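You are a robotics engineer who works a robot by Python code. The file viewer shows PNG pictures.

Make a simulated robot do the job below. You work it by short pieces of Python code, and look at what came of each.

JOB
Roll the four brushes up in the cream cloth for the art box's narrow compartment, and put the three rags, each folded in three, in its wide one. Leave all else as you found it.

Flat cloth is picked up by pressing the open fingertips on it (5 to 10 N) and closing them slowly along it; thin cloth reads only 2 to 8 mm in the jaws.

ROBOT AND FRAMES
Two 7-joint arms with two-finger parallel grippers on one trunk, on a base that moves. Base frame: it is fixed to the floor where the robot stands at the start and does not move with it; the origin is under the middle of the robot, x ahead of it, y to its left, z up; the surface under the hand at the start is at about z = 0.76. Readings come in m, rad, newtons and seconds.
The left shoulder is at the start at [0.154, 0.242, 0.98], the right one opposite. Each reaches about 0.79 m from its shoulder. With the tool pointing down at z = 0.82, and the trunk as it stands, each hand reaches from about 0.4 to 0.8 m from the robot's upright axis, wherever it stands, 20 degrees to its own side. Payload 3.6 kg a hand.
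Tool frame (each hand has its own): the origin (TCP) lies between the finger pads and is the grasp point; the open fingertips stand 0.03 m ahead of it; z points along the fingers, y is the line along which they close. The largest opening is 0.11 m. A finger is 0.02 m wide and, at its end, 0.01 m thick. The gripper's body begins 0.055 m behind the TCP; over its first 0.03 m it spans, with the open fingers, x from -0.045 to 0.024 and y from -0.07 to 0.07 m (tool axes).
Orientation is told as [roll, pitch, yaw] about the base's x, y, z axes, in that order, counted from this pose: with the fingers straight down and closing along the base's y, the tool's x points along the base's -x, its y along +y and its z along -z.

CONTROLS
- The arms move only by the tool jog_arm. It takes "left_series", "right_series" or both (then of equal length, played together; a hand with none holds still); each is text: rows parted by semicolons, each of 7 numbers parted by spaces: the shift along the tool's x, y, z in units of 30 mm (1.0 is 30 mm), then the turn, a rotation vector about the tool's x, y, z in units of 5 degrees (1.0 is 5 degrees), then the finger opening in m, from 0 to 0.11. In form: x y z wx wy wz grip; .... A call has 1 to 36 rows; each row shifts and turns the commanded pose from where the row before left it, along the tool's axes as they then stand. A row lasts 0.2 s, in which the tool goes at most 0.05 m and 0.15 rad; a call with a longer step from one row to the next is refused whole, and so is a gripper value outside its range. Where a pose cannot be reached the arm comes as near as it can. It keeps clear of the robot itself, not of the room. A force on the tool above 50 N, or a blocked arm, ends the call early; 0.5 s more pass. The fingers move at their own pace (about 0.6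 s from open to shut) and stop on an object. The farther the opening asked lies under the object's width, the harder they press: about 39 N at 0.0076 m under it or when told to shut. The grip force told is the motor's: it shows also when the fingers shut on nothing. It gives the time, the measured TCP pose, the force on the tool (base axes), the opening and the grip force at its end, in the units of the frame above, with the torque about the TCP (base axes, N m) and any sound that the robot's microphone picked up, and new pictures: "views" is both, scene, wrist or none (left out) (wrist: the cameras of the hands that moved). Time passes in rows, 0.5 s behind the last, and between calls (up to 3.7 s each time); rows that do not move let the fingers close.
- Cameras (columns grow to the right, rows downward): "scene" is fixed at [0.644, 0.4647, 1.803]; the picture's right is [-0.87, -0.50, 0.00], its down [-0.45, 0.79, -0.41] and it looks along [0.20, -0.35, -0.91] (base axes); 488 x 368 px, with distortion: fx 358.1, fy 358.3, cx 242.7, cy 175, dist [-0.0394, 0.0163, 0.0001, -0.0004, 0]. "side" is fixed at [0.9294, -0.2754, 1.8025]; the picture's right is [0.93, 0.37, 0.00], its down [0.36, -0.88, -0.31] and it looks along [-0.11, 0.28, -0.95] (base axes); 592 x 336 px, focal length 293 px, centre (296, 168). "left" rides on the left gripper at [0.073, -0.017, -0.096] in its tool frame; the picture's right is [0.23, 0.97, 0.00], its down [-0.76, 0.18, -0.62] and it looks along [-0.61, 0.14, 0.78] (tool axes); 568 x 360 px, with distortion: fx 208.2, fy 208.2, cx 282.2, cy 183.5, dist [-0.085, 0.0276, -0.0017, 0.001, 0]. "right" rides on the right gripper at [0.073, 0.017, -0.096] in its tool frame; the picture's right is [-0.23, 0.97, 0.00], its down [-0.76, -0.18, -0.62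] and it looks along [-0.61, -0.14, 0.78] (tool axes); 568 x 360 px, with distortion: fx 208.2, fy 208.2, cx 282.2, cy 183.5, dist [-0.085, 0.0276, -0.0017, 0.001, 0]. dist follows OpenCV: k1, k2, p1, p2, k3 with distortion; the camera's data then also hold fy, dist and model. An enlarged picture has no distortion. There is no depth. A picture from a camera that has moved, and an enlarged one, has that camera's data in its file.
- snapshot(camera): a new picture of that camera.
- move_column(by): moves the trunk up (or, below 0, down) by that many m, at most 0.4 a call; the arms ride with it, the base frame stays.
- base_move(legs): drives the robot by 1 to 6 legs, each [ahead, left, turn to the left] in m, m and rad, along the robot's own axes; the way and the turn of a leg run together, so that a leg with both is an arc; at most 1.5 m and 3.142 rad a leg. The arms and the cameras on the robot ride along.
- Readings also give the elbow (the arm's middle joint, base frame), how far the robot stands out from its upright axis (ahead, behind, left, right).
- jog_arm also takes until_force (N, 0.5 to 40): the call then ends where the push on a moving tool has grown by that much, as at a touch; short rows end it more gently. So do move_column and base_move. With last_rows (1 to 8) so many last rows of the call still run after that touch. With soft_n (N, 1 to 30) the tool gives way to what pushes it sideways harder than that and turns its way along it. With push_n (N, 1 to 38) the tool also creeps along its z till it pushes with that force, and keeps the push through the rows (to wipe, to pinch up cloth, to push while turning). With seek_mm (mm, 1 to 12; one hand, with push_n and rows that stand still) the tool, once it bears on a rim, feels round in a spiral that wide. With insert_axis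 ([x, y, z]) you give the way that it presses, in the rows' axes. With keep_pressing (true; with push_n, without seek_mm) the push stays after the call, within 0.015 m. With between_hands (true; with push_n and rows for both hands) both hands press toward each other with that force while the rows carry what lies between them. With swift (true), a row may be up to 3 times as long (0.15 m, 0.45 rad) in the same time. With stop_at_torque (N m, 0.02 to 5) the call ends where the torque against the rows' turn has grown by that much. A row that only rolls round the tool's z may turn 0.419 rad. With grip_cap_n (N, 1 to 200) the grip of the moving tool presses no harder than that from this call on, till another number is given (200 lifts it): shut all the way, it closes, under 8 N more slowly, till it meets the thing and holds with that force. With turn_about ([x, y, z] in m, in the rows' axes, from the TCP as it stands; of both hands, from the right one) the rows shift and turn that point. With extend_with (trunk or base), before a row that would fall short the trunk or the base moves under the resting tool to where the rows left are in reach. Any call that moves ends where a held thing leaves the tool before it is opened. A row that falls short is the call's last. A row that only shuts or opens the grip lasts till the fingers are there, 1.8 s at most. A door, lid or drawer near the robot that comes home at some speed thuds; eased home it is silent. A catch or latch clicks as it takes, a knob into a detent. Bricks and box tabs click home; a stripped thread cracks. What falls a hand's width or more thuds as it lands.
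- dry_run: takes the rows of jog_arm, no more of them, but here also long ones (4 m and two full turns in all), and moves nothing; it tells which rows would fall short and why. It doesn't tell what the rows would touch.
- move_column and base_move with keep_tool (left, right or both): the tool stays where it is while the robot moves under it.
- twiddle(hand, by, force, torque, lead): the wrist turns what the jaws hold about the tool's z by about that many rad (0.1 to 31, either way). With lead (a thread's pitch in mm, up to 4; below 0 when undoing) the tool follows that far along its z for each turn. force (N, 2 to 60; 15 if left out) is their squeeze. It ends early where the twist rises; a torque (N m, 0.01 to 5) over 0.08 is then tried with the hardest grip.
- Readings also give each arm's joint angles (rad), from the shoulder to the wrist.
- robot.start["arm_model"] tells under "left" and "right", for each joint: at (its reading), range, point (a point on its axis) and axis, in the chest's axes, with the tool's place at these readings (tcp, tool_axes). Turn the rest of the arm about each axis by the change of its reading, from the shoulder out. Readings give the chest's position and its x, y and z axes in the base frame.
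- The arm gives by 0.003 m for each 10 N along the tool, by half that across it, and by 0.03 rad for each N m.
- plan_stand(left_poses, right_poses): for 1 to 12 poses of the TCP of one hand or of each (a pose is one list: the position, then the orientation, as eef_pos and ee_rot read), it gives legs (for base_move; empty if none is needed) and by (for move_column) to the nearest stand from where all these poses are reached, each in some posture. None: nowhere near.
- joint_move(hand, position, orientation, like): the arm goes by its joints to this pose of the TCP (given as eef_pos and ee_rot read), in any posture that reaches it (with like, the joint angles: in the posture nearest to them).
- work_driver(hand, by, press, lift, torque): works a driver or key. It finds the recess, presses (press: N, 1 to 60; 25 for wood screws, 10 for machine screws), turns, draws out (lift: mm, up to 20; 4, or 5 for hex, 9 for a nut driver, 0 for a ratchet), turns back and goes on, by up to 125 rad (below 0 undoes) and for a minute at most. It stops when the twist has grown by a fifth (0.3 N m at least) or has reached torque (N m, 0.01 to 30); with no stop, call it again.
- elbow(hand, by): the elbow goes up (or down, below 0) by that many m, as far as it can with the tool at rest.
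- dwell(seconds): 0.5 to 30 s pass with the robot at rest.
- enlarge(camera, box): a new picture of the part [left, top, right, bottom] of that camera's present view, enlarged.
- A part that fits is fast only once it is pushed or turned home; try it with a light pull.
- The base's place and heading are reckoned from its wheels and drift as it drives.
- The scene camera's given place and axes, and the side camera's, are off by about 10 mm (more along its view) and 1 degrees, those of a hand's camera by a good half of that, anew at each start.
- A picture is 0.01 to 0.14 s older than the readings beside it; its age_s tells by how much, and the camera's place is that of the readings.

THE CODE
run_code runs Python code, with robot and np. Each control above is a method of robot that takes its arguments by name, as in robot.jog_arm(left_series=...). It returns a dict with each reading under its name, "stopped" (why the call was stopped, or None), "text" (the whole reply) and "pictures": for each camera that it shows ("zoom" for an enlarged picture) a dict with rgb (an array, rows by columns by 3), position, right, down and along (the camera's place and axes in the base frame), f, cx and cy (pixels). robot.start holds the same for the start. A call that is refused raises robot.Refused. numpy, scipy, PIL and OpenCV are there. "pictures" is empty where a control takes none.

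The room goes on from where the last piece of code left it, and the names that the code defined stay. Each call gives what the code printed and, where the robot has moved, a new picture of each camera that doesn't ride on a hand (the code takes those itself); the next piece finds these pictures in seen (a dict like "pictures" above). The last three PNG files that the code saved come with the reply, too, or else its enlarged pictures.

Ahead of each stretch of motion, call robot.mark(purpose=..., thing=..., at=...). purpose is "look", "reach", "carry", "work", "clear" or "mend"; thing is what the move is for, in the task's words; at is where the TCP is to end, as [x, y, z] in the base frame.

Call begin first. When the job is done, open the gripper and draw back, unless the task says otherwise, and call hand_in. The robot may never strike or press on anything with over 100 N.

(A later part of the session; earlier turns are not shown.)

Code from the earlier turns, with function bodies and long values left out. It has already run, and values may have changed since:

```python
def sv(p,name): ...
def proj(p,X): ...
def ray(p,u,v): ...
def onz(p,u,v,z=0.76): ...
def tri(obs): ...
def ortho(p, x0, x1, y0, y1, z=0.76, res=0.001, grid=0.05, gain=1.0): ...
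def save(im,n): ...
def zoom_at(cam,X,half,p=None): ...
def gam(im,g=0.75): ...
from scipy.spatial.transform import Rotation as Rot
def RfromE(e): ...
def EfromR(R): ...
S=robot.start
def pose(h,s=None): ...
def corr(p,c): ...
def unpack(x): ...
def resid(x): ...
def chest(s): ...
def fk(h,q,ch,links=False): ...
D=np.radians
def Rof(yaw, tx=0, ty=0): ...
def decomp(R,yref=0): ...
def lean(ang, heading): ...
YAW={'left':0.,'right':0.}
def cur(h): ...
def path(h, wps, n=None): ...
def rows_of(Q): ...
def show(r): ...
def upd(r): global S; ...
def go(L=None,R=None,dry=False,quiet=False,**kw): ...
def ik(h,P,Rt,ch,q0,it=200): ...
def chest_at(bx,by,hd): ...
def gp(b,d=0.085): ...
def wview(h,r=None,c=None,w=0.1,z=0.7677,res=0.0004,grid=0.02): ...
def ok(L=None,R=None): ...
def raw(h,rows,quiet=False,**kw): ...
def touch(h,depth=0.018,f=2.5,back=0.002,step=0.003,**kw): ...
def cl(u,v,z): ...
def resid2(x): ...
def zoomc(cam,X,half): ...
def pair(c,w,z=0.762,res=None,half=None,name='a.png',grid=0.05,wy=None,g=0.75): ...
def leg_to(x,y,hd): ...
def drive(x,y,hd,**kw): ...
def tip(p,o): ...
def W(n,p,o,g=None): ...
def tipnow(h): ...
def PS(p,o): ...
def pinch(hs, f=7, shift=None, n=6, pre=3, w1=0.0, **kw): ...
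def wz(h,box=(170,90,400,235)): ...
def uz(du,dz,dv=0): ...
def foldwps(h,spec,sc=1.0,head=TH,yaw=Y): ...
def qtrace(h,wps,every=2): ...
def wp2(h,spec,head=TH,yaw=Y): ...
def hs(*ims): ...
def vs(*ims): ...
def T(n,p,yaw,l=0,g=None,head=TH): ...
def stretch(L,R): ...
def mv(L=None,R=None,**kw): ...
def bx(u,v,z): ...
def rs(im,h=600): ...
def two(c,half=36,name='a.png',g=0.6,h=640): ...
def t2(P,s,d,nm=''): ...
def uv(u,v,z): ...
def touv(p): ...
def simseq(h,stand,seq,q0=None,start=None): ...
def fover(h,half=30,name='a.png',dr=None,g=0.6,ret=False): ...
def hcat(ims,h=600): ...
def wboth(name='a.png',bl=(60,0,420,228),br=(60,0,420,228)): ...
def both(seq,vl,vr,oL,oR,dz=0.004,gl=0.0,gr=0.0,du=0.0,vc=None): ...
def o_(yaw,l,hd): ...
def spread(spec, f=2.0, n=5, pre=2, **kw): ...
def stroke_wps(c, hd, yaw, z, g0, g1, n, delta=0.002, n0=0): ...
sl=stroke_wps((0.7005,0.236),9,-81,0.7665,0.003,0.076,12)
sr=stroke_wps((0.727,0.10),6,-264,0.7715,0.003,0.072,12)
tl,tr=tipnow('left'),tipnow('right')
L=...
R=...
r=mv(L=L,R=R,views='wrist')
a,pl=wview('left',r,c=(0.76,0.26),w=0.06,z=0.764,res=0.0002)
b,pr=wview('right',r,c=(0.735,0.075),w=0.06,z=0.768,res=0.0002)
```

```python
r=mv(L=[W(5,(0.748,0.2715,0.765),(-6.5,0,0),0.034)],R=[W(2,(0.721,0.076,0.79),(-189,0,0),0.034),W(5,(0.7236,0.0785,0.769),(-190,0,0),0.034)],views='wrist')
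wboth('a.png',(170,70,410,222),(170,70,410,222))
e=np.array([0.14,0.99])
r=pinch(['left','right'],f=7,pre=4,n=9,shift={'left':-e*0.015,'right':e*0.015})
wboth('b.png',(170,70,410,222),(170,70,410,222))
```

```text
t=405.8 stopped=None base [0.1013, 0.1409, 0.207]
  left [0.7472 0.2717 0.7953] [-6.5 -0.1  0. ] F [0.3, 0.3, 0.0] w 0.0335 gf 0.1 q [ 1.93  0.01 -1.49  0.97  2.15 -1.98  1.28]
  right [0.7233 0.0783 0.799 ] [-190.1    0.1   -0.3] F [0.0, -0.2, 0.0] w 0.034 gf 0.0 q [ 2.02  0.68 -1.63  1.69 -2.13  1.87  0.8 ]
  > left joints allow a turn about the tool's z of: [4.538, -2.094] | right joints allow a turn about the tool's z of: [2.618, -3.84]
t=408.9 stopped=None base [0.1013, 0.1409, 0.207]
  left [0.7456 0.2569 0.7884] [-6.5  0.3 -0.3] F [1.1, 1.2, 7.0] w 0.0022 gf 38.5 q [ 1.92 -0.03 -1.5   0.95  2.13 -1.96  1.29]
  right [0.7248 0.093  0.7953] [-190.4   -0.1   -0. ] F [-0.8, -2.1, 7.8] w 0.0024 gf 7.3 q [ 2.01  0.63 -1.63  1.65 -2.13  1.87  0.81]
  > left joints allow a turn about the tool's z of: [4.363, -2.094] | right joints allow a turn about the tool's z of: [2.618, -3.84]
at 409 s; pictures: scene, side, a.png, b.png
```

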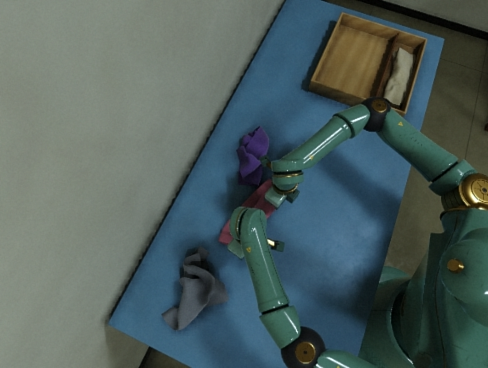

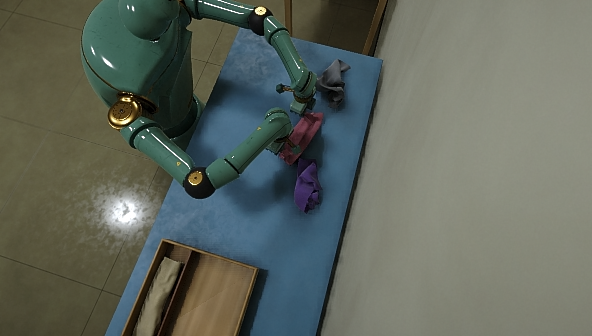

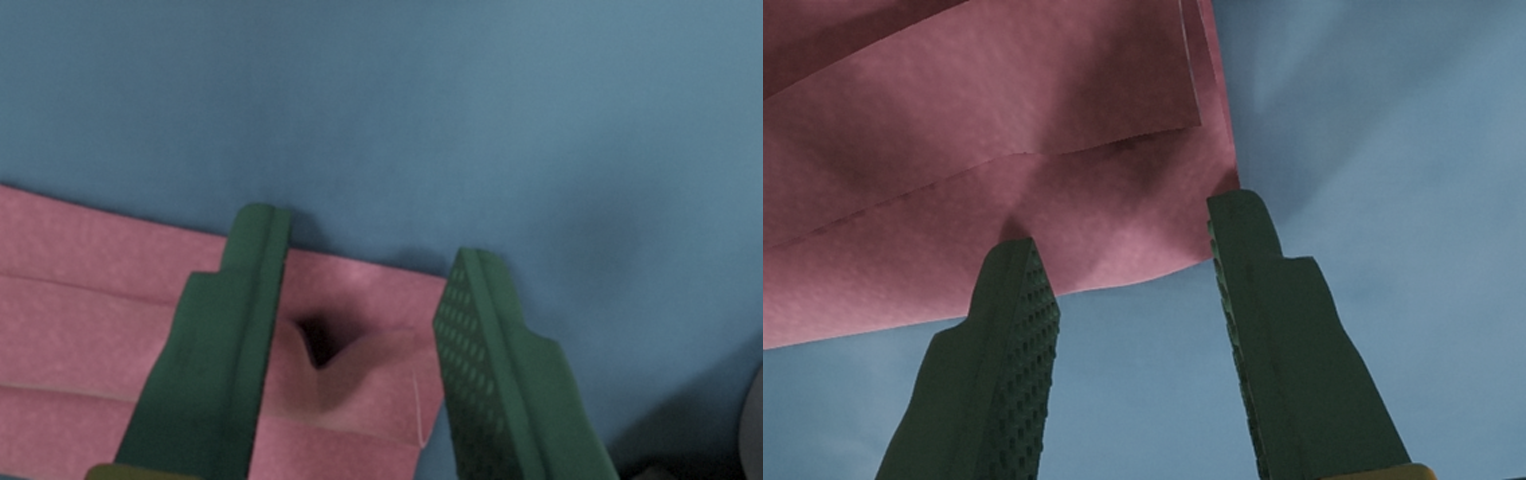

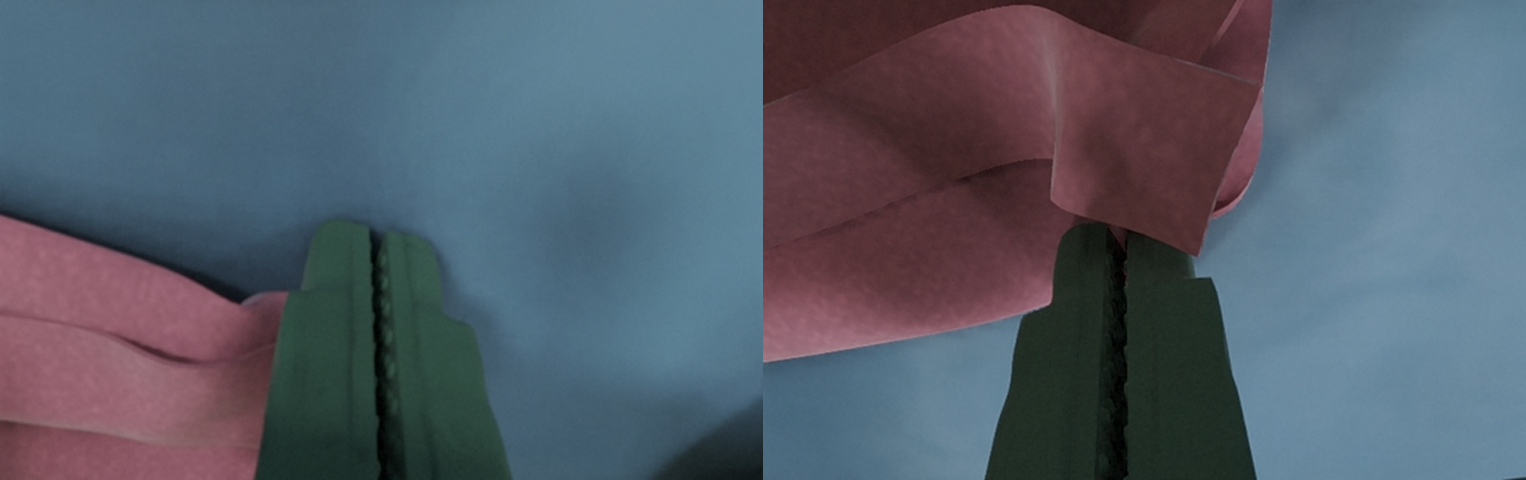

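```python
tl,tr=tipnow('left'),tipnow('right')
r=mv(L=[W(5,tl+[-0.012,0.001,0.042],(-6.5,0,0),0.0)],R=[W(5,tr+[-0.010,-0.001,0.04],(-190,0,0),0.0)],views='wrist')
wboth('a.png',(100,0,460,228),(100,0,460,228)); H=two([0.76,0.17,0.78],62,'b.png')
```

```text
t=410.4 stopped=None base [0.1013, 0.1409, 0.207]
  left [0.7344 0.2574 0.8275] [-6.5 -0.2  0.4] F [0.1, -0.4, 0.3] w 0.0019 gf 39.4 q [ 1.99  0.01 -1.49  1.02  2.25 -2.04  1.38]
  right [0.7152 0.092  0.8327] [-189.7   -0.2    0.2] F [0.0, 0.0, -0.2] w 0.0024 gf 7.0 q [ 2.09  0.64 -1.61  1.69 -2.1   1.95  0.79]
  > left joints allow a turn about the tool's z of: [4.712, -2.094] | right joints allow a turn about the tool's z of: [2.618, -3.84]
at 410 s; pictures: scene, side, a.png, b.png
```

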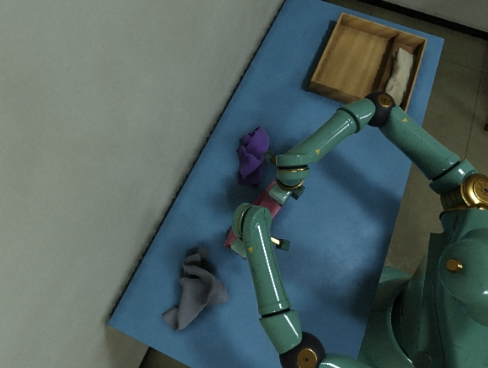

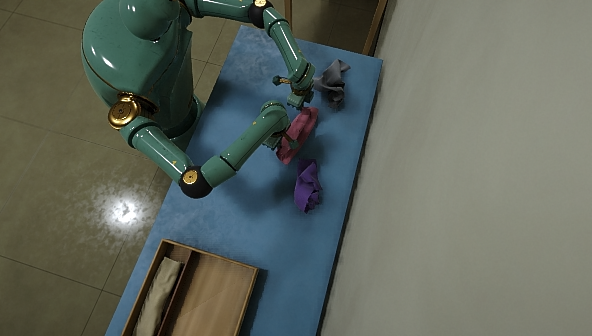

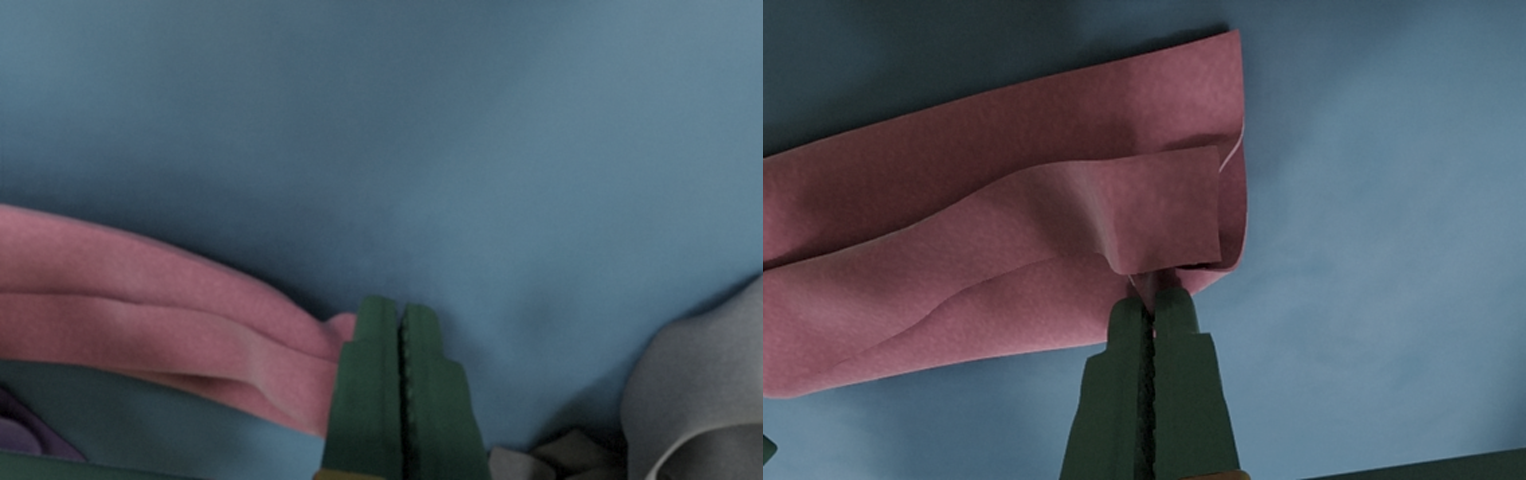

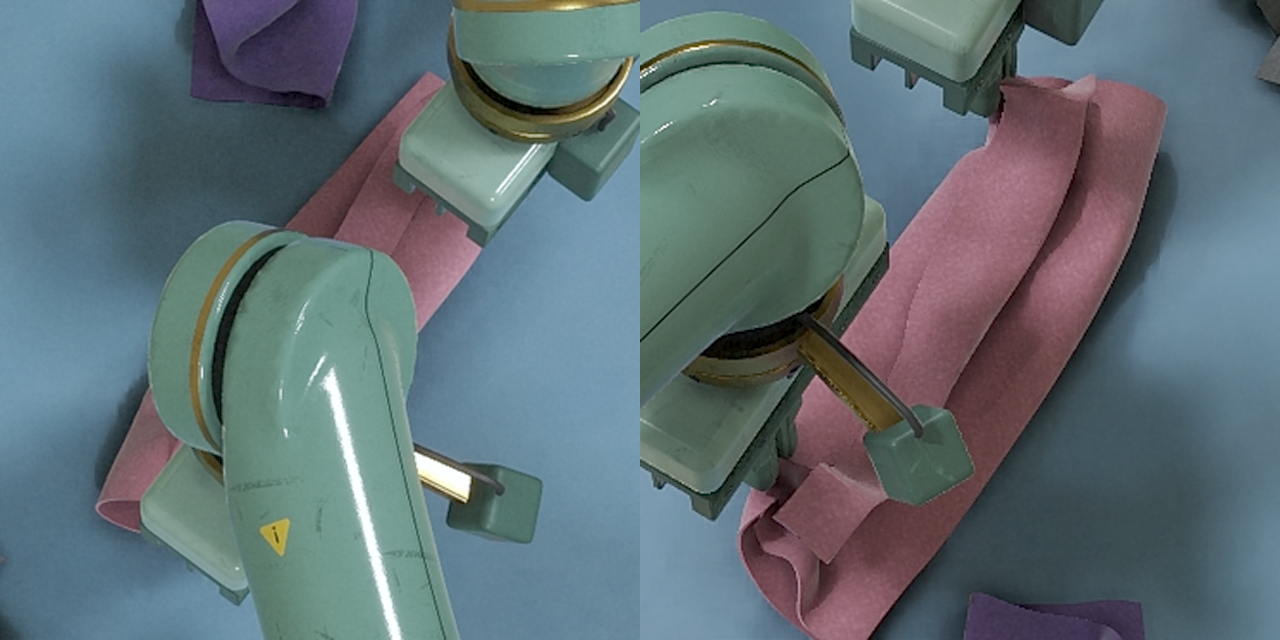

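```python
VC=0.11
oL=(5.5,*lean(8,-84.5)); oR=(-174.5,*lean(8,95.5))
robot.mark(purpose='mend',thing='pink rag',at=uv(0.53,VC,1.0).tolist())
L=[W(5,(0.70,0.257,0.89),(-3,0,0),0.0),W(10,(0.62,0.252,0.965),(2,*lean(5,-85)),0.0),W(15,uv(0.53,VC+0.085,0.975),oL,0.0)]
R=[W(5,(0.69,0.091,0.893),(-185,0,0),0.0),W(10,(0.625,0.085,0.968),(-178,*lean(5,95)),0.0),W(15,uv(0.53,VC-0.085,0.978),oR,0.0)]
r=mv(L=L,R=R,views='wrist')
wboth(); H=two(uv(0.53,VC,0.88),85,'b.png')
```

```text
t=413.9 stopped=None base [0.1013, 0.1409, 0.207]
  left [0.5081 0.2505 1.0043] [ 5.3 -8.  -0.7] F [0.2, 0.4, 0.0] w 0.0019 gf 39.3 q [ 2.5   0.4  -1.43  1.93  2.79 -1.9   2.1 ]
  right [0.5254 0.0709 1.0073] [-174.7    8.     0.9] F [0.1, -0.2, -0.7] w 0.0024 gf 6.9 q [ 2.39  0.8  -1.23  2.18 -1.7   2.18  0.89]
  > left joints allow a turn about the tool's z of: [5.411, -1.222] | right joints allow a turn about the tool's z of: [2.094, -3.84]
at 415 s; pictures: scene, side, a.png, b.png
```

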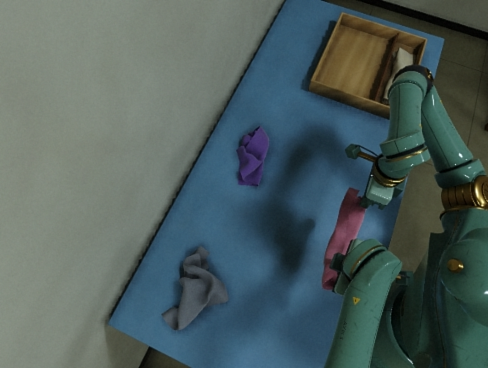

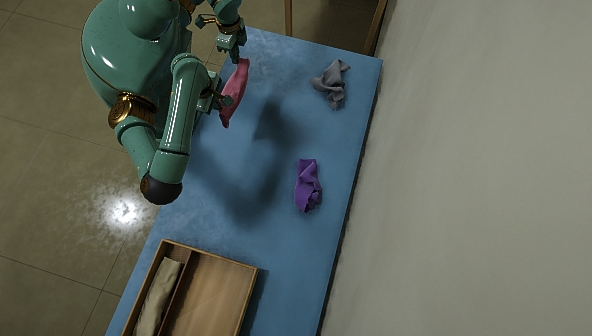

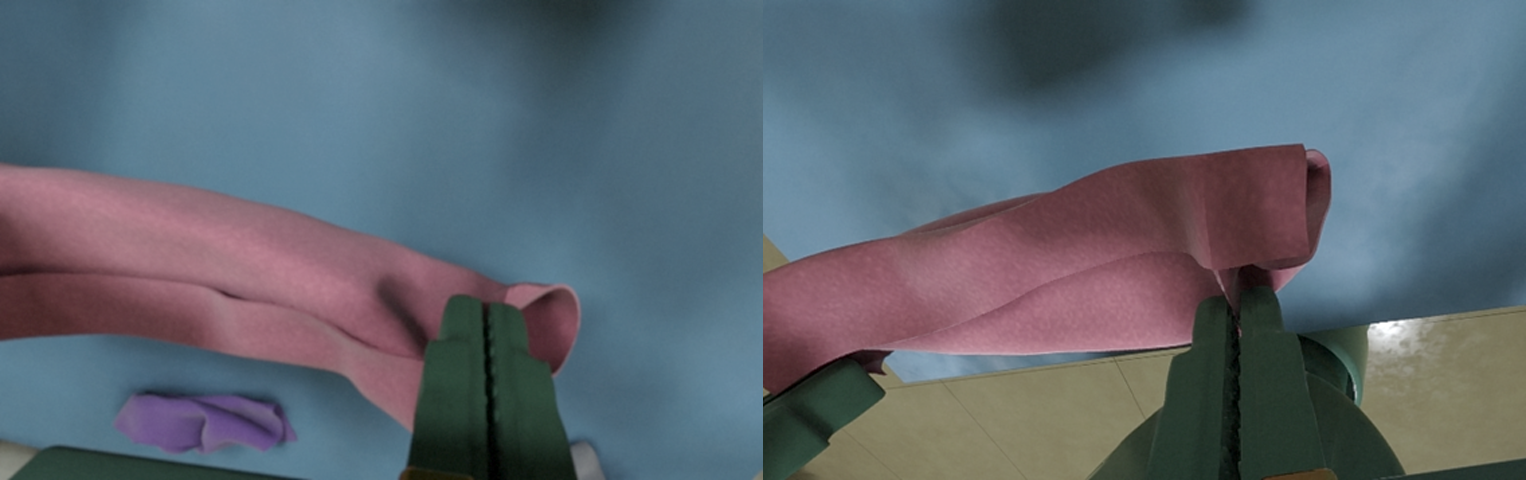

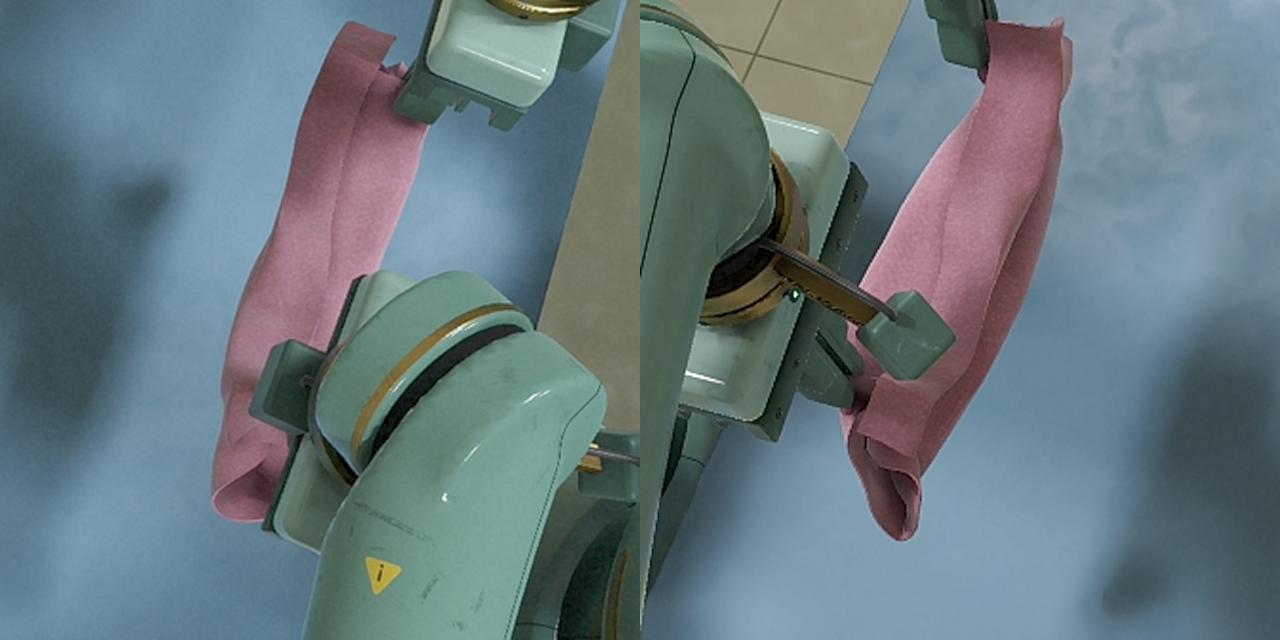

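```python
tl,tr=tipnow('left'),tipnow('right')
H=two(tl+[0.02,0,-0.02],28,'a.png'); H2=two(tr+[0.02,0,-0.02],28,'b.png')
zr=robot.enlarge(camera='right',box=[50,125,170,200])['pictures']['zoom']; zl=robot.enlarge(camera='left',box=[190,110,350,215])['pictures']['zoom']
save(hcat([gam(zl['rgb']),gam(zr['rgb'])],480),'c.png')
```

```text
at 415 s; pictures: a.png, b.png, c.png
```

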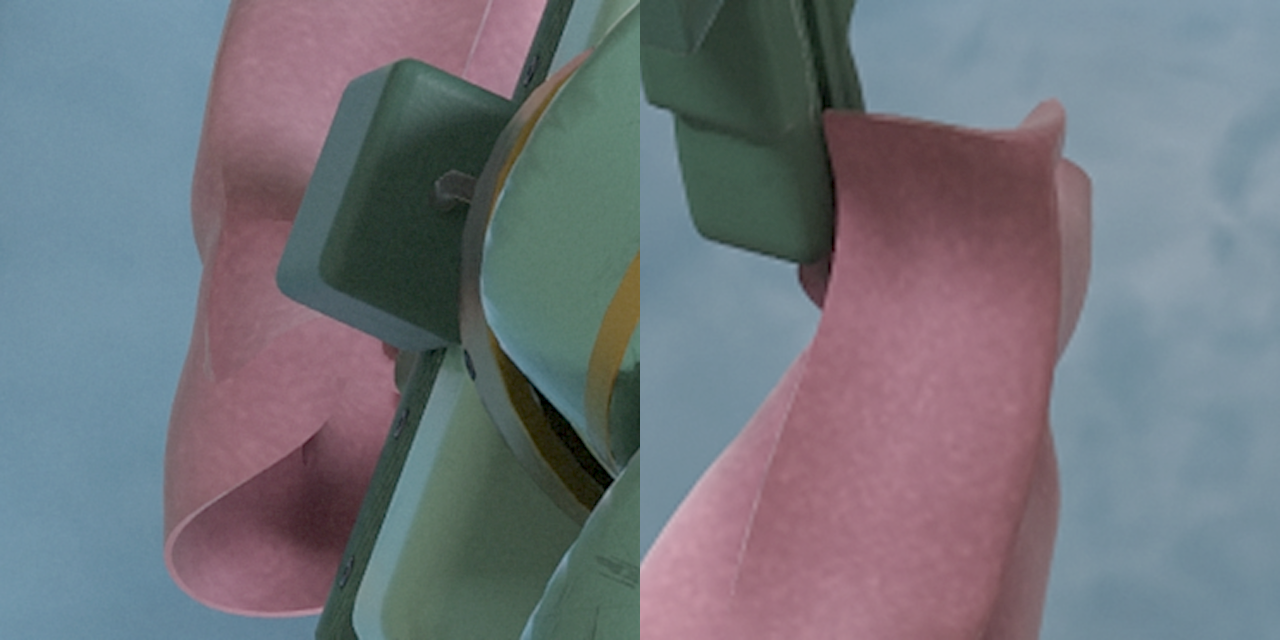

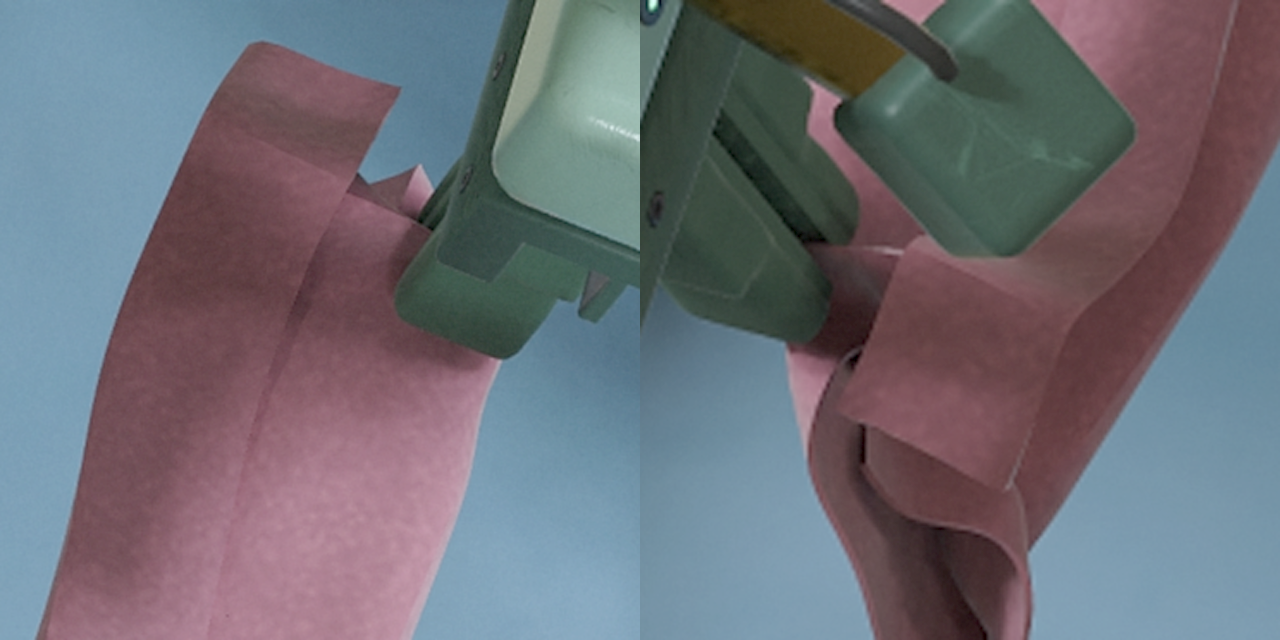

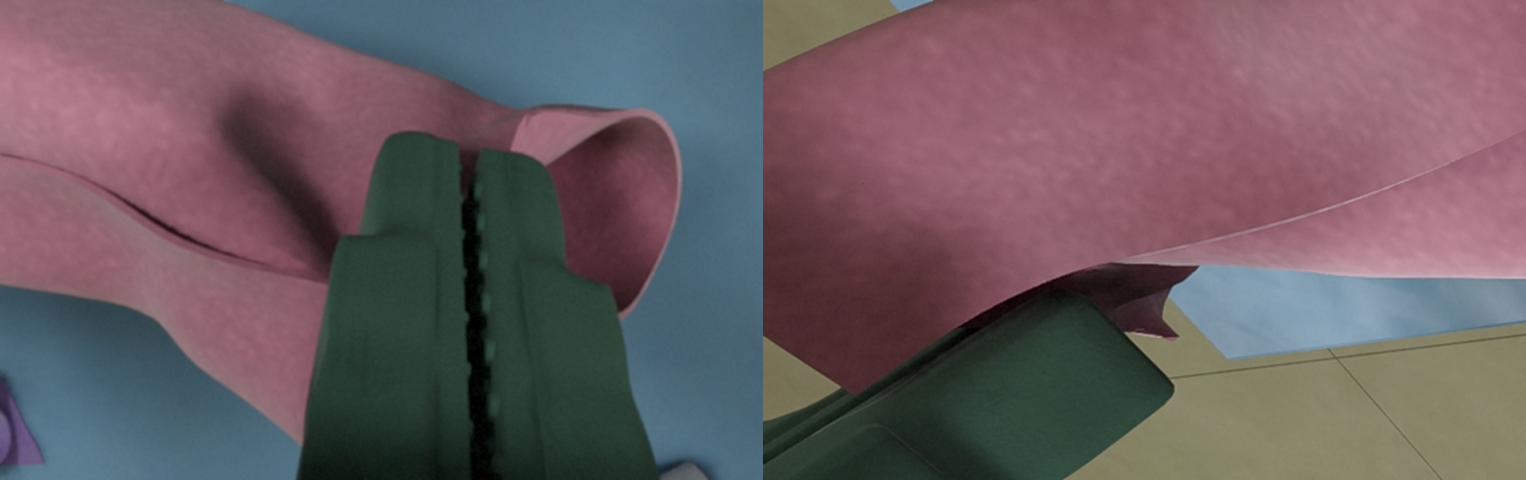

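```python
def dry(L=None,R=None):
    L,R=stretch(L,R); n=max([w[-1][0] for w in (L,R) if w]); a={}
    for h,w in (('left',L),('right',R)):
        if w: a[h+'_series']=rows_of(path(h,w,n))[0]
    t=robot.dry_run(**a)['text']; return 'OK' if 'every row is in reach' in t else t[:230]
def comb(yaw,back,side):  # back: fingers toward robot; side: fingers toward the other hand
    Rm=Rot.from_euler('z',5.5,degrees=True)*Rot.from_euler('y',back,degrees=True)*Rot.from_euler('x',side,degrees=True)*Rot.from_euler('z',-5.5,degrees=True)
    v=np.degrees(Rm.as_rotvec()); 
    # split into yaw about z and tilt
    M=Rm.as_matrix()@Rot.from_euler('z',yaw,degrees=True).as_matrix()
    zz=M[:,2]; ax=np.cross([0,0,1],zz); an=np.arctan2(np.linalg.norm(ax),zz[2]); tl=ax/max(1e-9,np.linalg.norm(ax))*an
    Y_=Rot.from_rotvec(-tl).as_matrix()@M; y=np.degrees(np.arctan2(Y_[1,0],Y_[0,0])); y+=360*np.round((yaw-y)/360)
    return (y,*np.degrees(tl[:2]))
for (u,z) in ((0.45,0.90),(0.5,0.88),(0.42,1.0),(0.55,0.88)):
  for back in (45,70,90):
    for side in (10,35):
        L=[W(20,uv(u,VC+0.085,z),comb(5.5,back,-side),0.0)]; R=[W(20,uv(u,VC-0.085,z),comb(-174.5,back,side),0.0)]
        print(u,z,back,side,dry(L,R)[:150])
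```

```text
0.45 0.9 45 10 left hand would fall short: row 7, 8, 9, 10, 11, 12, 13, 15, 16, 17 (row 7: joint 5 at its end (1 is at the shoulder); short by 0.006 m and 0.035 rad;
0.45 0.9 45 35 OK
0.45 0.9 70 10 left hand would fall short: row 5, 6, 7, 8, 9, 10, 11, 12, 13, 14, 15, 16, 17 (row 5: joint 5 at its end (1 is at the shoulder); short by 0.006 m and 
0.45 0.9 70 35 left hand would fall short: row 8, 9, 10, 11, 12, 13, 14, 15, 17 (row 8: joint 5 at its end (1 is at the shoulder); short by 0.008 m and 0.087 rad; an
0.45 0.9 90 10 left hand would fall short: row 4, 5, 6, 7, 8, 9, 10, 11, 12, 13, 14, 15, 16, 17 (row 4: joint 5 at its end (1 is at the shoulder); short by 0.004 m a
0.45 0.9 90 35 left hand would fall short: row 7, 8, 9, 10, 11, 12, 13, 14, 15, 16, 17 (row 7: joint 5 at its end (1 is at the shoulder); short by 0.007 m and 0.105 
0.5 0.88 45 10 left hand would fall short: row 7, 8, 9, 10, 11, 12, 13, 14, 15, 16 (row 7: joint 5 at its end (1 is at the shoulder); short by 0.007 m and 0.052 rad;
0.5 0.88 45 35 OK
0.5 0.88 70 10 left hand would fall short: row 5, 6, 7, 8, 9, 10, 11, 12, 13, 14, 15, 16, 17 (row 5: joint 5 at its end (1 is at the shoulder); short by 0.006 m and 
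0.5 0.88 70 35 left hand would fall short: row 9, 10, 11, 12, 13, 14, 16, 17 (row 9: joint 5 at its end (1 is at the shoulder); short by 0.008 m and 0.105 rad; anoth
0.5 0.88 90 10 left hand would fall short: row 5, 6, 7, 8, 9, 10, 11, 12, 13, 14, 15, 16, 17 (row 5: joint 5 at its end (1 is at the shoulder); short by 0.005 m and 
0.5 0.88 90 35 left hand would fall short: row 7, 8, 9, 10, 11, 12, 13, 14, 15, 16, 17 (row 7: joint 5 at its end (1 is at the shoulder); short by 0.007 m and 0.087 
0.42 1.0 45 10 left hand would fall short: row 5, 6, 7, 8, 9, 10, 11, 12, 13, 14, 15, 16, 17, 18 (row 5: joint 5 at its end (1 is at the shoulder); short by 0.005 m 
0.42 1.0 45 35 left hand would fall short: row 7, 8, 9, 10, 11, 12, 13, 14, 15, 17 (row 7: joint 5 at its end (1 is at the shoulder); short by 0.007 m and 0.07 rad; 
0.42 1.0 70 10 left hand would fall short: row 4, 5, 6, 7, 8, 9, 10, 11, 12, 13, 14, 15, 16, 17 (row 4: joint 5 at its end (1 is at the shoulder); short by 0.003 m a
0.42 1.0 70 35 left hand would fall short: row 6, 7, 8, 9, 10, 11, 12, 13, 14, 15, 16, 17 (row 6: joint 5 at its end (1 is at the shoulder); short by 0.005 m and 0.0
0.42 1.0 90 10 left hand would fall short: row 4, 5, 6, 7, 8, 9, 10, 11, 12, 13, 14, 15, 16, 17 (row 4: joint 5 at its end (1 is at the shoulder); short by 0.005 m a
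0.42 1.0 90 35 left hand would fall short: row 5, 6, 7, 8, 9, 10, 11, 12, 13, 14, 15, 16, 17 (row 5: joint 5 at its end (1 is at the shoulder); short by 0.005 m and 
0.55 0.88 45 10 left hand would fall short: row 7, 8, 9, 10, 11, 12, 13, 14, 15, 16 (row 7: joint 5 at its end (1 is at the shoulder); short by 0.007 m and 0.052 rad;
0.55 0.88 45 35 left hand would fall short: row 17 (row 17: joint 5 at its end (1 is at the shoulder); short by 0.004 m and 0.035 rad; another posture of the arm reac
0.55 0.88 70 10 left hand would fall short: row 5, 6, 7, 8, 9, 10, 11, 12, 13, 14, 15, 16, 17, 18 (row 5: joint 5 at its end (1 is at the shoulder); short by 0.005 m 
0.55 0.88 70 35 left hand would fall short: row 9, 10, 11, 12, 13, 14, 15, 16, 17 (row 9: joint 5 at its end (1 is at the shoulder); short by 0.004 m and 0.052 rad; a
0.55 0.88 90 10 left hand would fall short: row 5, 6, 7, 8, 9, 10, 11, 12, 13, 14, 15, 16, 17 (row 5: joint 5 at its end (1 is at the shoulder); short by 0.006 m and 
0.55 0.88 90 35 left hand would fall short: row 7, 8, 9, 10, 11, 12, 13, 14, 15, 16, 17, 18 (row 7: joint 5 at its end (1 is at the shoulder); short by 0.008 m and 0.
at 415 s; pictures: scene, side
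```

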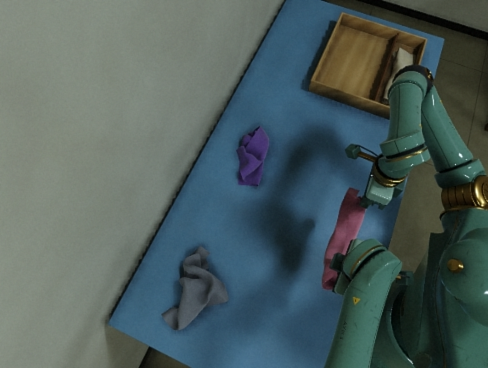

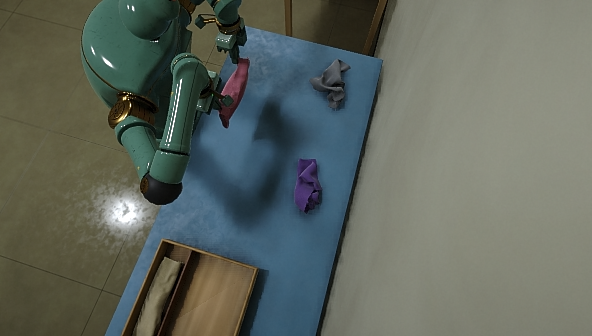

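```python
for (u,z) in ((0.47,0.86),(0.52,0.86)):
  for back in (60,75,90):
    for side in (20,35,50):
        L=[W(6,uv(u+0.02,VC+0.085,z),comb(5.5,0,-side),0.0),W(20,uv(u,VC+0.085,z),comb(5.5,back,-side),0.0)]; R=[W(6,uv(u+0.02,VC-0.085,z),comb(-174.5,0,side),0.0),W(20,uv(u,VC-0.085,z),comb(-174.5,back,side),0.0)]
        print(u,z,back,side,dry(L,R)[:130])
```

```text
0.47 0.86 60 20 left hand would fall short: row 16, 17, 18 (row 16: joint 5 at its end (1 is at the shoulder); short by 0.001 m and 0.105 rad; ano
0.47 0.86 60 35 right hand would fall short: row 4, 5, 6 (row 4: joint 4 at its end (1 is at the shoulder); short by 0.019 m and 0.07 rad; another
0.47 0.86 60 50 right hand would fall short: row 4, 5, 6, 7 (row 4: joint 4 at its end (1 is at the shoulder); short by 0.014 m and 0.07 rad; anot
0.47 0.86 75 20 left hand would fall short: row 15, 16, 17, 18 (row 15: joint 5 at its end (1 is at the shoulder); short by 0.001 m and 0.122 rad;
0.47 0.86 75 35 left hand would fall short: row 17, 18 (row 17: joint 5 at its end (1 is at the shoulder); short by 0.001 m and 0.087 rad; another
0.47 0.86 75 50 right hand would fall short: row 4, 5, 6, 7 (row 4: joint 4 at its end (1 is at the shoulder); short by 0.014 m and 0.07 rad; anot
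0.47 0.86 90 20 left hand would fall short: row 15, 16, 17, 18, 19, 20 (row 15: joint 5 at its end (1 is at the shoulder); short by 0.001 m and 0.
0.47 0.86 90 35 left hand would fall short: row 17, 18, 19, 20 (row 17: joint 5 at its end (1 is at the shoulder); short by 0.001 m and 0.122 rad;
0.47 0.86 90 50 left hand would fall short: row 22 (row 22: joint 5 at its end (1 is at the shoulder); short by 0.002 m and 0.052 rad; another pos
0.52 0.86 60 20 left hand would fall short: row 15, 16, 17, 18 (row 15: joint 5 at its end (1 is at the shoulder); short by 0.001 m and 0.087 rad;
0.52 0.86 60 35 left hand would fall short: row 18 (row 18: joint 5 at its end (1 is at the shoulder); short by 0.001 m and 0.052 rad; another pos
0.52 0.86 60 50 OK
0.52 0.86 75 20 left hand would fall short: row 14, 15, 16, 17, 18, 19 (row 14: joint 5 at its end (1 is at the shoulder); short by 0.001 m and 0.
0.52 0.86 75 35 left hand would fall short: row 16, 17, 18 (row 16: joint 5 at its end (1 is at the shoulder); short by 0.001 m and 0.122 rad; ano
0.52 0.86 75 50 OK
0.52 0.86 90 20 left hand would fall short: row 14, 15, 16, 17, 18, 19, 20 (row 14: joint 5 at its end (1 is at the shoulder); short by 0.001 m an
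0.52 0.86 90 35 left hand would fall short: row 16, 17, 18, 19, 20 (row 16: joint 5 at its end (1 is at the shoulder); short by 0.002 m and 0.105 
0.52 0.86 90 50 left hand would fall short: row 20, 21 (row 20: joint 5 at its end (1 is at the shoulder); short by 0.001 m and 0.087 rad; another
at 415 s; pictures: scene, side
```

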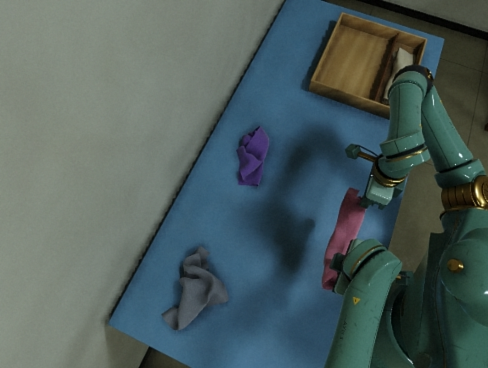

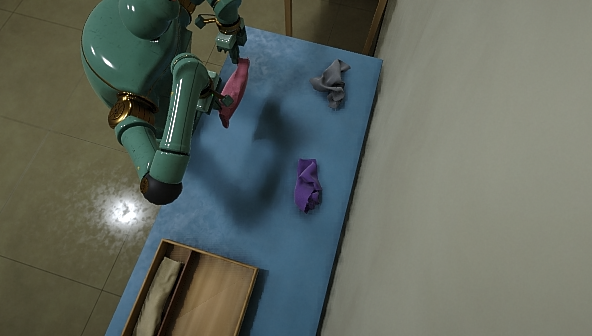

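```python
def tipw(n,u,z,back,side,half=0.084): return W(n,uv(u,VC+half,z),comb(5.5,back,-side),0.0),W(n,uv(u,VC-half,z+0.003),comb(-174.5,back,side),0.0)
ws=[tipw(7,0.545,0.90,12,36),tipw(12,0.53,0.88,45,48),tipw(17,0.52,0.878,76,52)]
L=[w[0] for w in ws]; R=[w[1] for w in ws]
print(dry(L,R))
for h,w in (('left',L),('right',R)):
    P=w[-1][1]; Rm=Rof(*w[-1][2])
    pts=[np.array([x,y,z]) for x in (-0.045,0.024) for y in (-0.07,0.07) for z in (-0.055,-0.11)]+[np.array([0.098,y,z]) for y in (-0.04,0.04) for z in (-0.075,-0.12)]+[np.array([-0.075,y,-0.12]) for y in (-0.03,0.03)]
    print(h,min((P+Rm@p)[2] for p in pts))
```

```text
OK
left 0.8218500075451072
right 0.7939244456859734
at 415 s; pictures: scene, side
```

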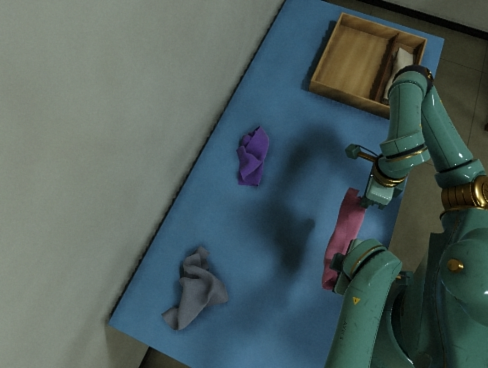

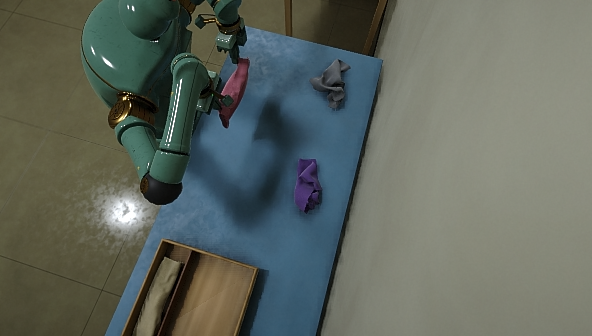

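```python
robot.mark(purpose='mend',thing='pink rag',at=uv(0.53,VC,0.88).tolist())
r=mv(L=L,R=R,views='wrist'); print(S['left_elbow'],S['right_elbow'])
wboth(); H=two(uv(0.52,VC,0.85),62,'b.png')
```

```text
t=418.6 stopped=stopped in row 17 (left hand): the arm was blocked (forearm on something outside); the commanded pose is now the measured one base [0.1012, 0.1408, 0.207]
  left [0.5177 0.2714 0.8879] [ 42.6 -65.9  38.1] F [1.1, 0.6, 0.0] w 0.0019 gf 38.6 q [ 1.23  0.51 -0.74  1.85  2.86 -1.84  2.38]
  right [0.5363 0.0537 0.8871] [-211.    57.6   51.8] F [0.3, -0.7, -0.4] w 0.0024 gf 7.0 q [ 1.45  1.2  -1.14  2.06 -0.87  1.54  0.93]
  > left joints allow a turn about the tool's z of: [5.76, -0.524] | right joints allow a turn about the tool's z of: [2.094, -4.189] | the left forearm leant on something, up to 67 N | hardest press of base, trunk or arm so far: 51 N | stops so far: 1 | stopped in row 17 (left hand): the arm was blocked (forearm on something outside); the commanded pose is now the measured one
Traceback (most recent call last):
  File "code139", line 2, in <module>
    r=mv(L=L,R=R,views='wrist'); print(S['left_elbow'],S['right_elbow'])
  File "code70", line 22, in mv
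    if 'until_force' not in kw: raise RuntimeError('stopped: '+str(r['stopped']))
                                ^^^^^^^^^^^^^^^^^^^^^^^^^^^^^^^^^^^^^^^^^^^^^^^^^
RuntimeError: stopped: stopped in row 17 (left hand): the arm was blocked (forearm on something outside); the commanded pose is now the measured one
at 419 s; hardest press of base, trunk or arm so far: 51 N; pictures: scene, side
```

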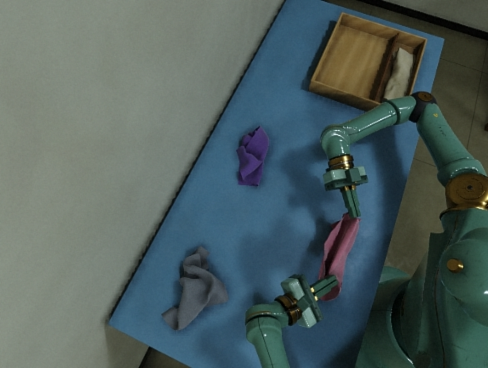

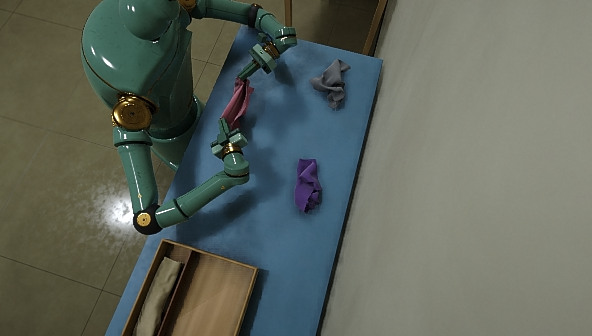

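```python
print(S['left_elbow'],S['right_elbow']); print(r['text'] if False else S.get('text','')[-600:])
print(tipnow('left'),tipnow('right'),YAW)
wboth(); H=two(uv(0.52,VC,0.85),62,'b.png'); pair((0.5,0.45),0.25,name='c.png',z=0.76)
```

```text
[0.398, 0.5841, 0.8089] [0.4861, -0.3151, 0.9229]
bout the tool's z of: [5.76, -0.524]
right joints allow a turn about the tool's z of: [2.094, -4.189]
the left forearm leant on something, up to 67 N
trunk travel left (down, up): [-0.101, 0.662]
robot x, y, heading: [0.1012, 0.1408, 0.207]
stands out: [0.61, 0.32, 0.45, 0.6]
chest position: [0.2366, 0.1658, 0.9875]
chest axes: [[0.9064, 0.1907, -0.377], [-0.2058, 0.9786, 0.0003], [0.3689, 0.0773, 0.9262]]
hardest press of base, trunk or arm so far: 51 N
stops so far: 1
stopped in row 17 (left hand): the arm was blocked (forearm on something outside); the commanded pose is now the measured one
[0.5031 0.2462 0.8807] [0.5167 0.0755 0.8806] {'left': np.float64(42.58915559745905), 'right': np.float64(-211.03264522445414)}
at 419 s; hardest press of base, trunk or arm so far: 51 N; pictures: a.png, b.png, c.png
```

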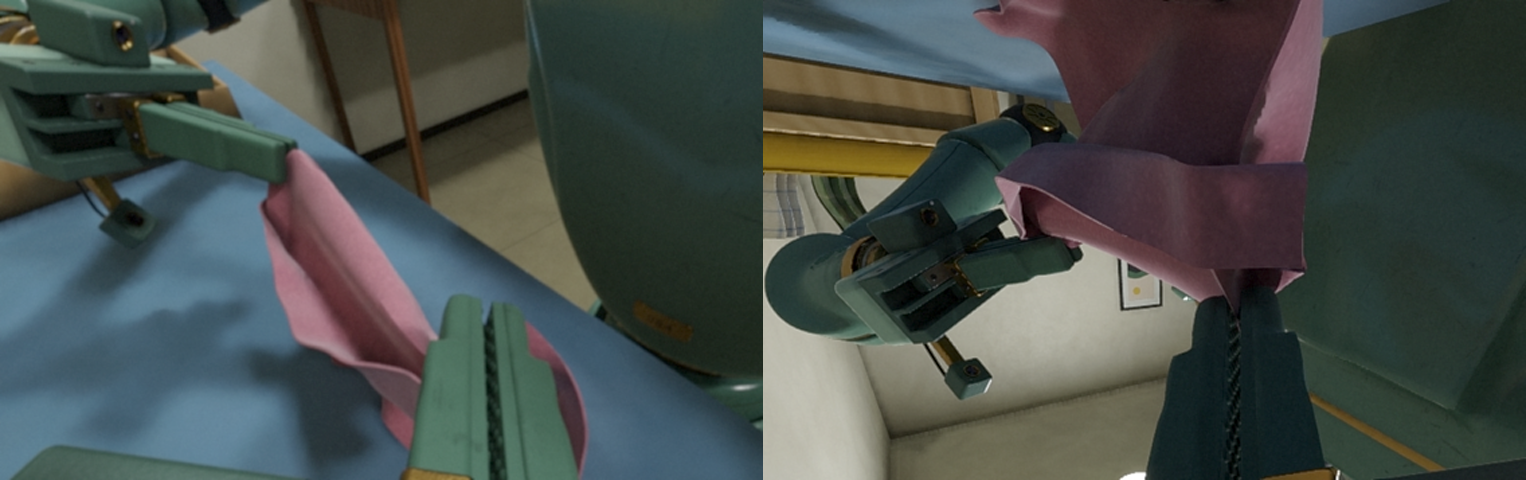

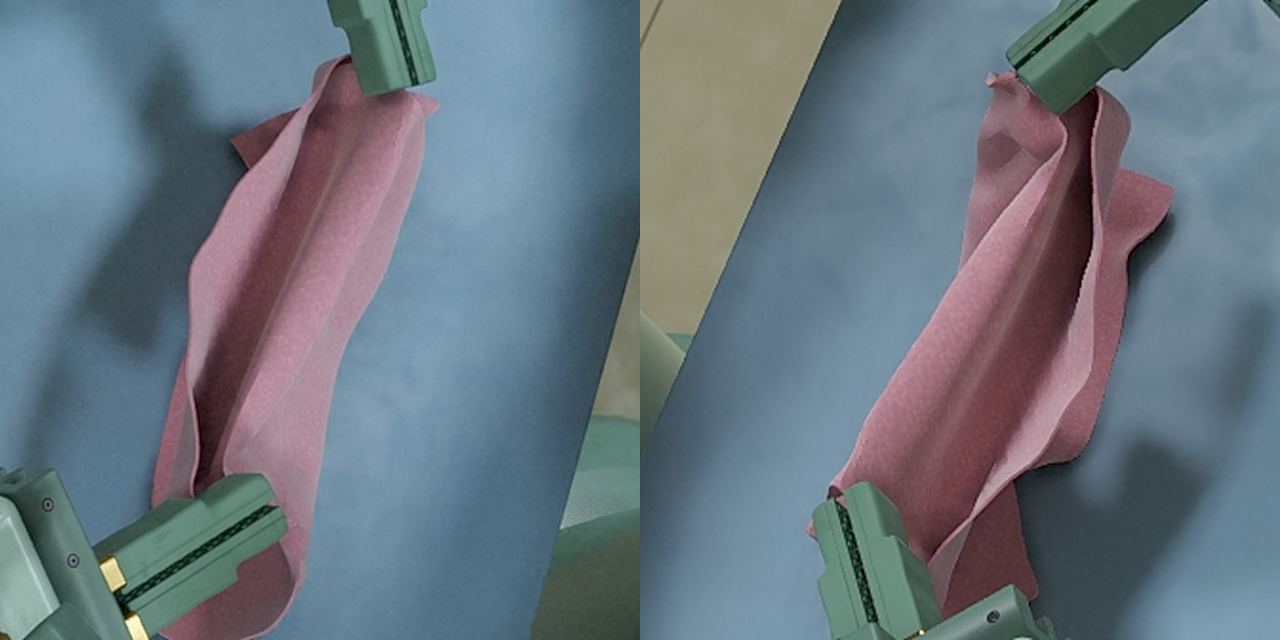

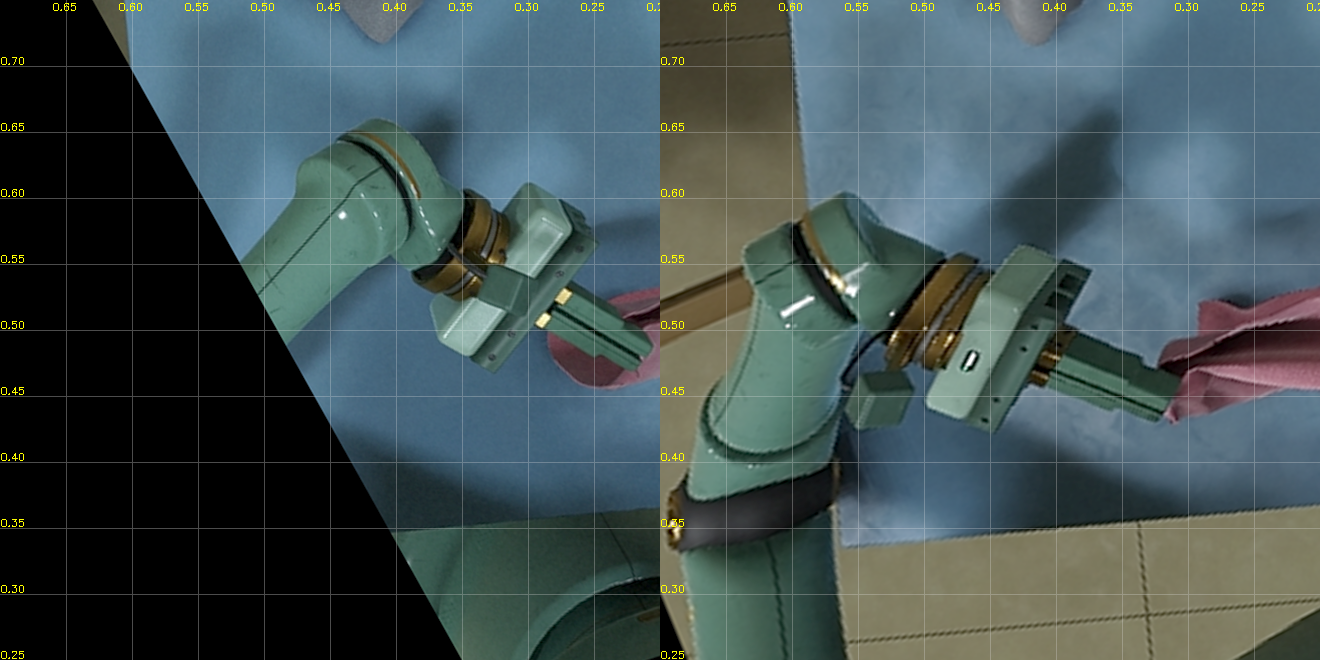

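```python
robot.mark(purpose='mend',thing='pink rag',at=uv(0.53,VC,0.98).tolist())
r=robot.move_column(by=0.09); upd(r); show(r); print(S['left_elbow'],S['right_elbow'],S['chest position'],S['chest axes'])
print(tipnow('left'),tipnow('right'))
wboth(); H=two(uv(0.52,VC,0.89),70,'b.png')
```

```text
t=420.3 stopped=the arm was blocked (no touch is felt but through what it carries); the commanded pose is now the measured one base [0.1012, 0.1408, 0.207]
  left [0.517  0.2724 0.9175] [ 42.4 -65.5  38.2] F [1.0, 0.2, 0.0] w 0.0019 gf 38.9 q [ 1.15  0.41 -0.62  1.79  2.87 -2.01  2.52]
  right [0.535  0.0533 0.9157] [-210.9   57.5   51.9] F [0.4, -0.7, -0.5] w 0.0024 gf 6.4 q [ 1.44  1.17 -1.16  2.01 -0.88  1.57  0.92]
  > left hand out of reach, approached as far as the arm can: row 1 | the left forearm leant on something, up to 29 N | hardest press of base, trunk or arm so far: 51 N | stops so far: 2 | stopped: the arm was blocked (no touch is felt but through what it carries); the commanded pose is now the measured one
[0.3919, 0.5569, 0.8199] [0.4818, -0.3121, 0.9499] [0.2234, 0.1623, 1.0145] [[0.9199, 0.1941, -0.3407], [-0.206, 0.9785, 0.0011], [0.3336, 0.0691, 0.9402]]
[0.5024 0.2473 0.9101] [0.5154 0.075  0.9092]
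at 421 s; hardest press of base, trunk or arm so far: 51 N; pictures: scene, side, a.png, b.png
```

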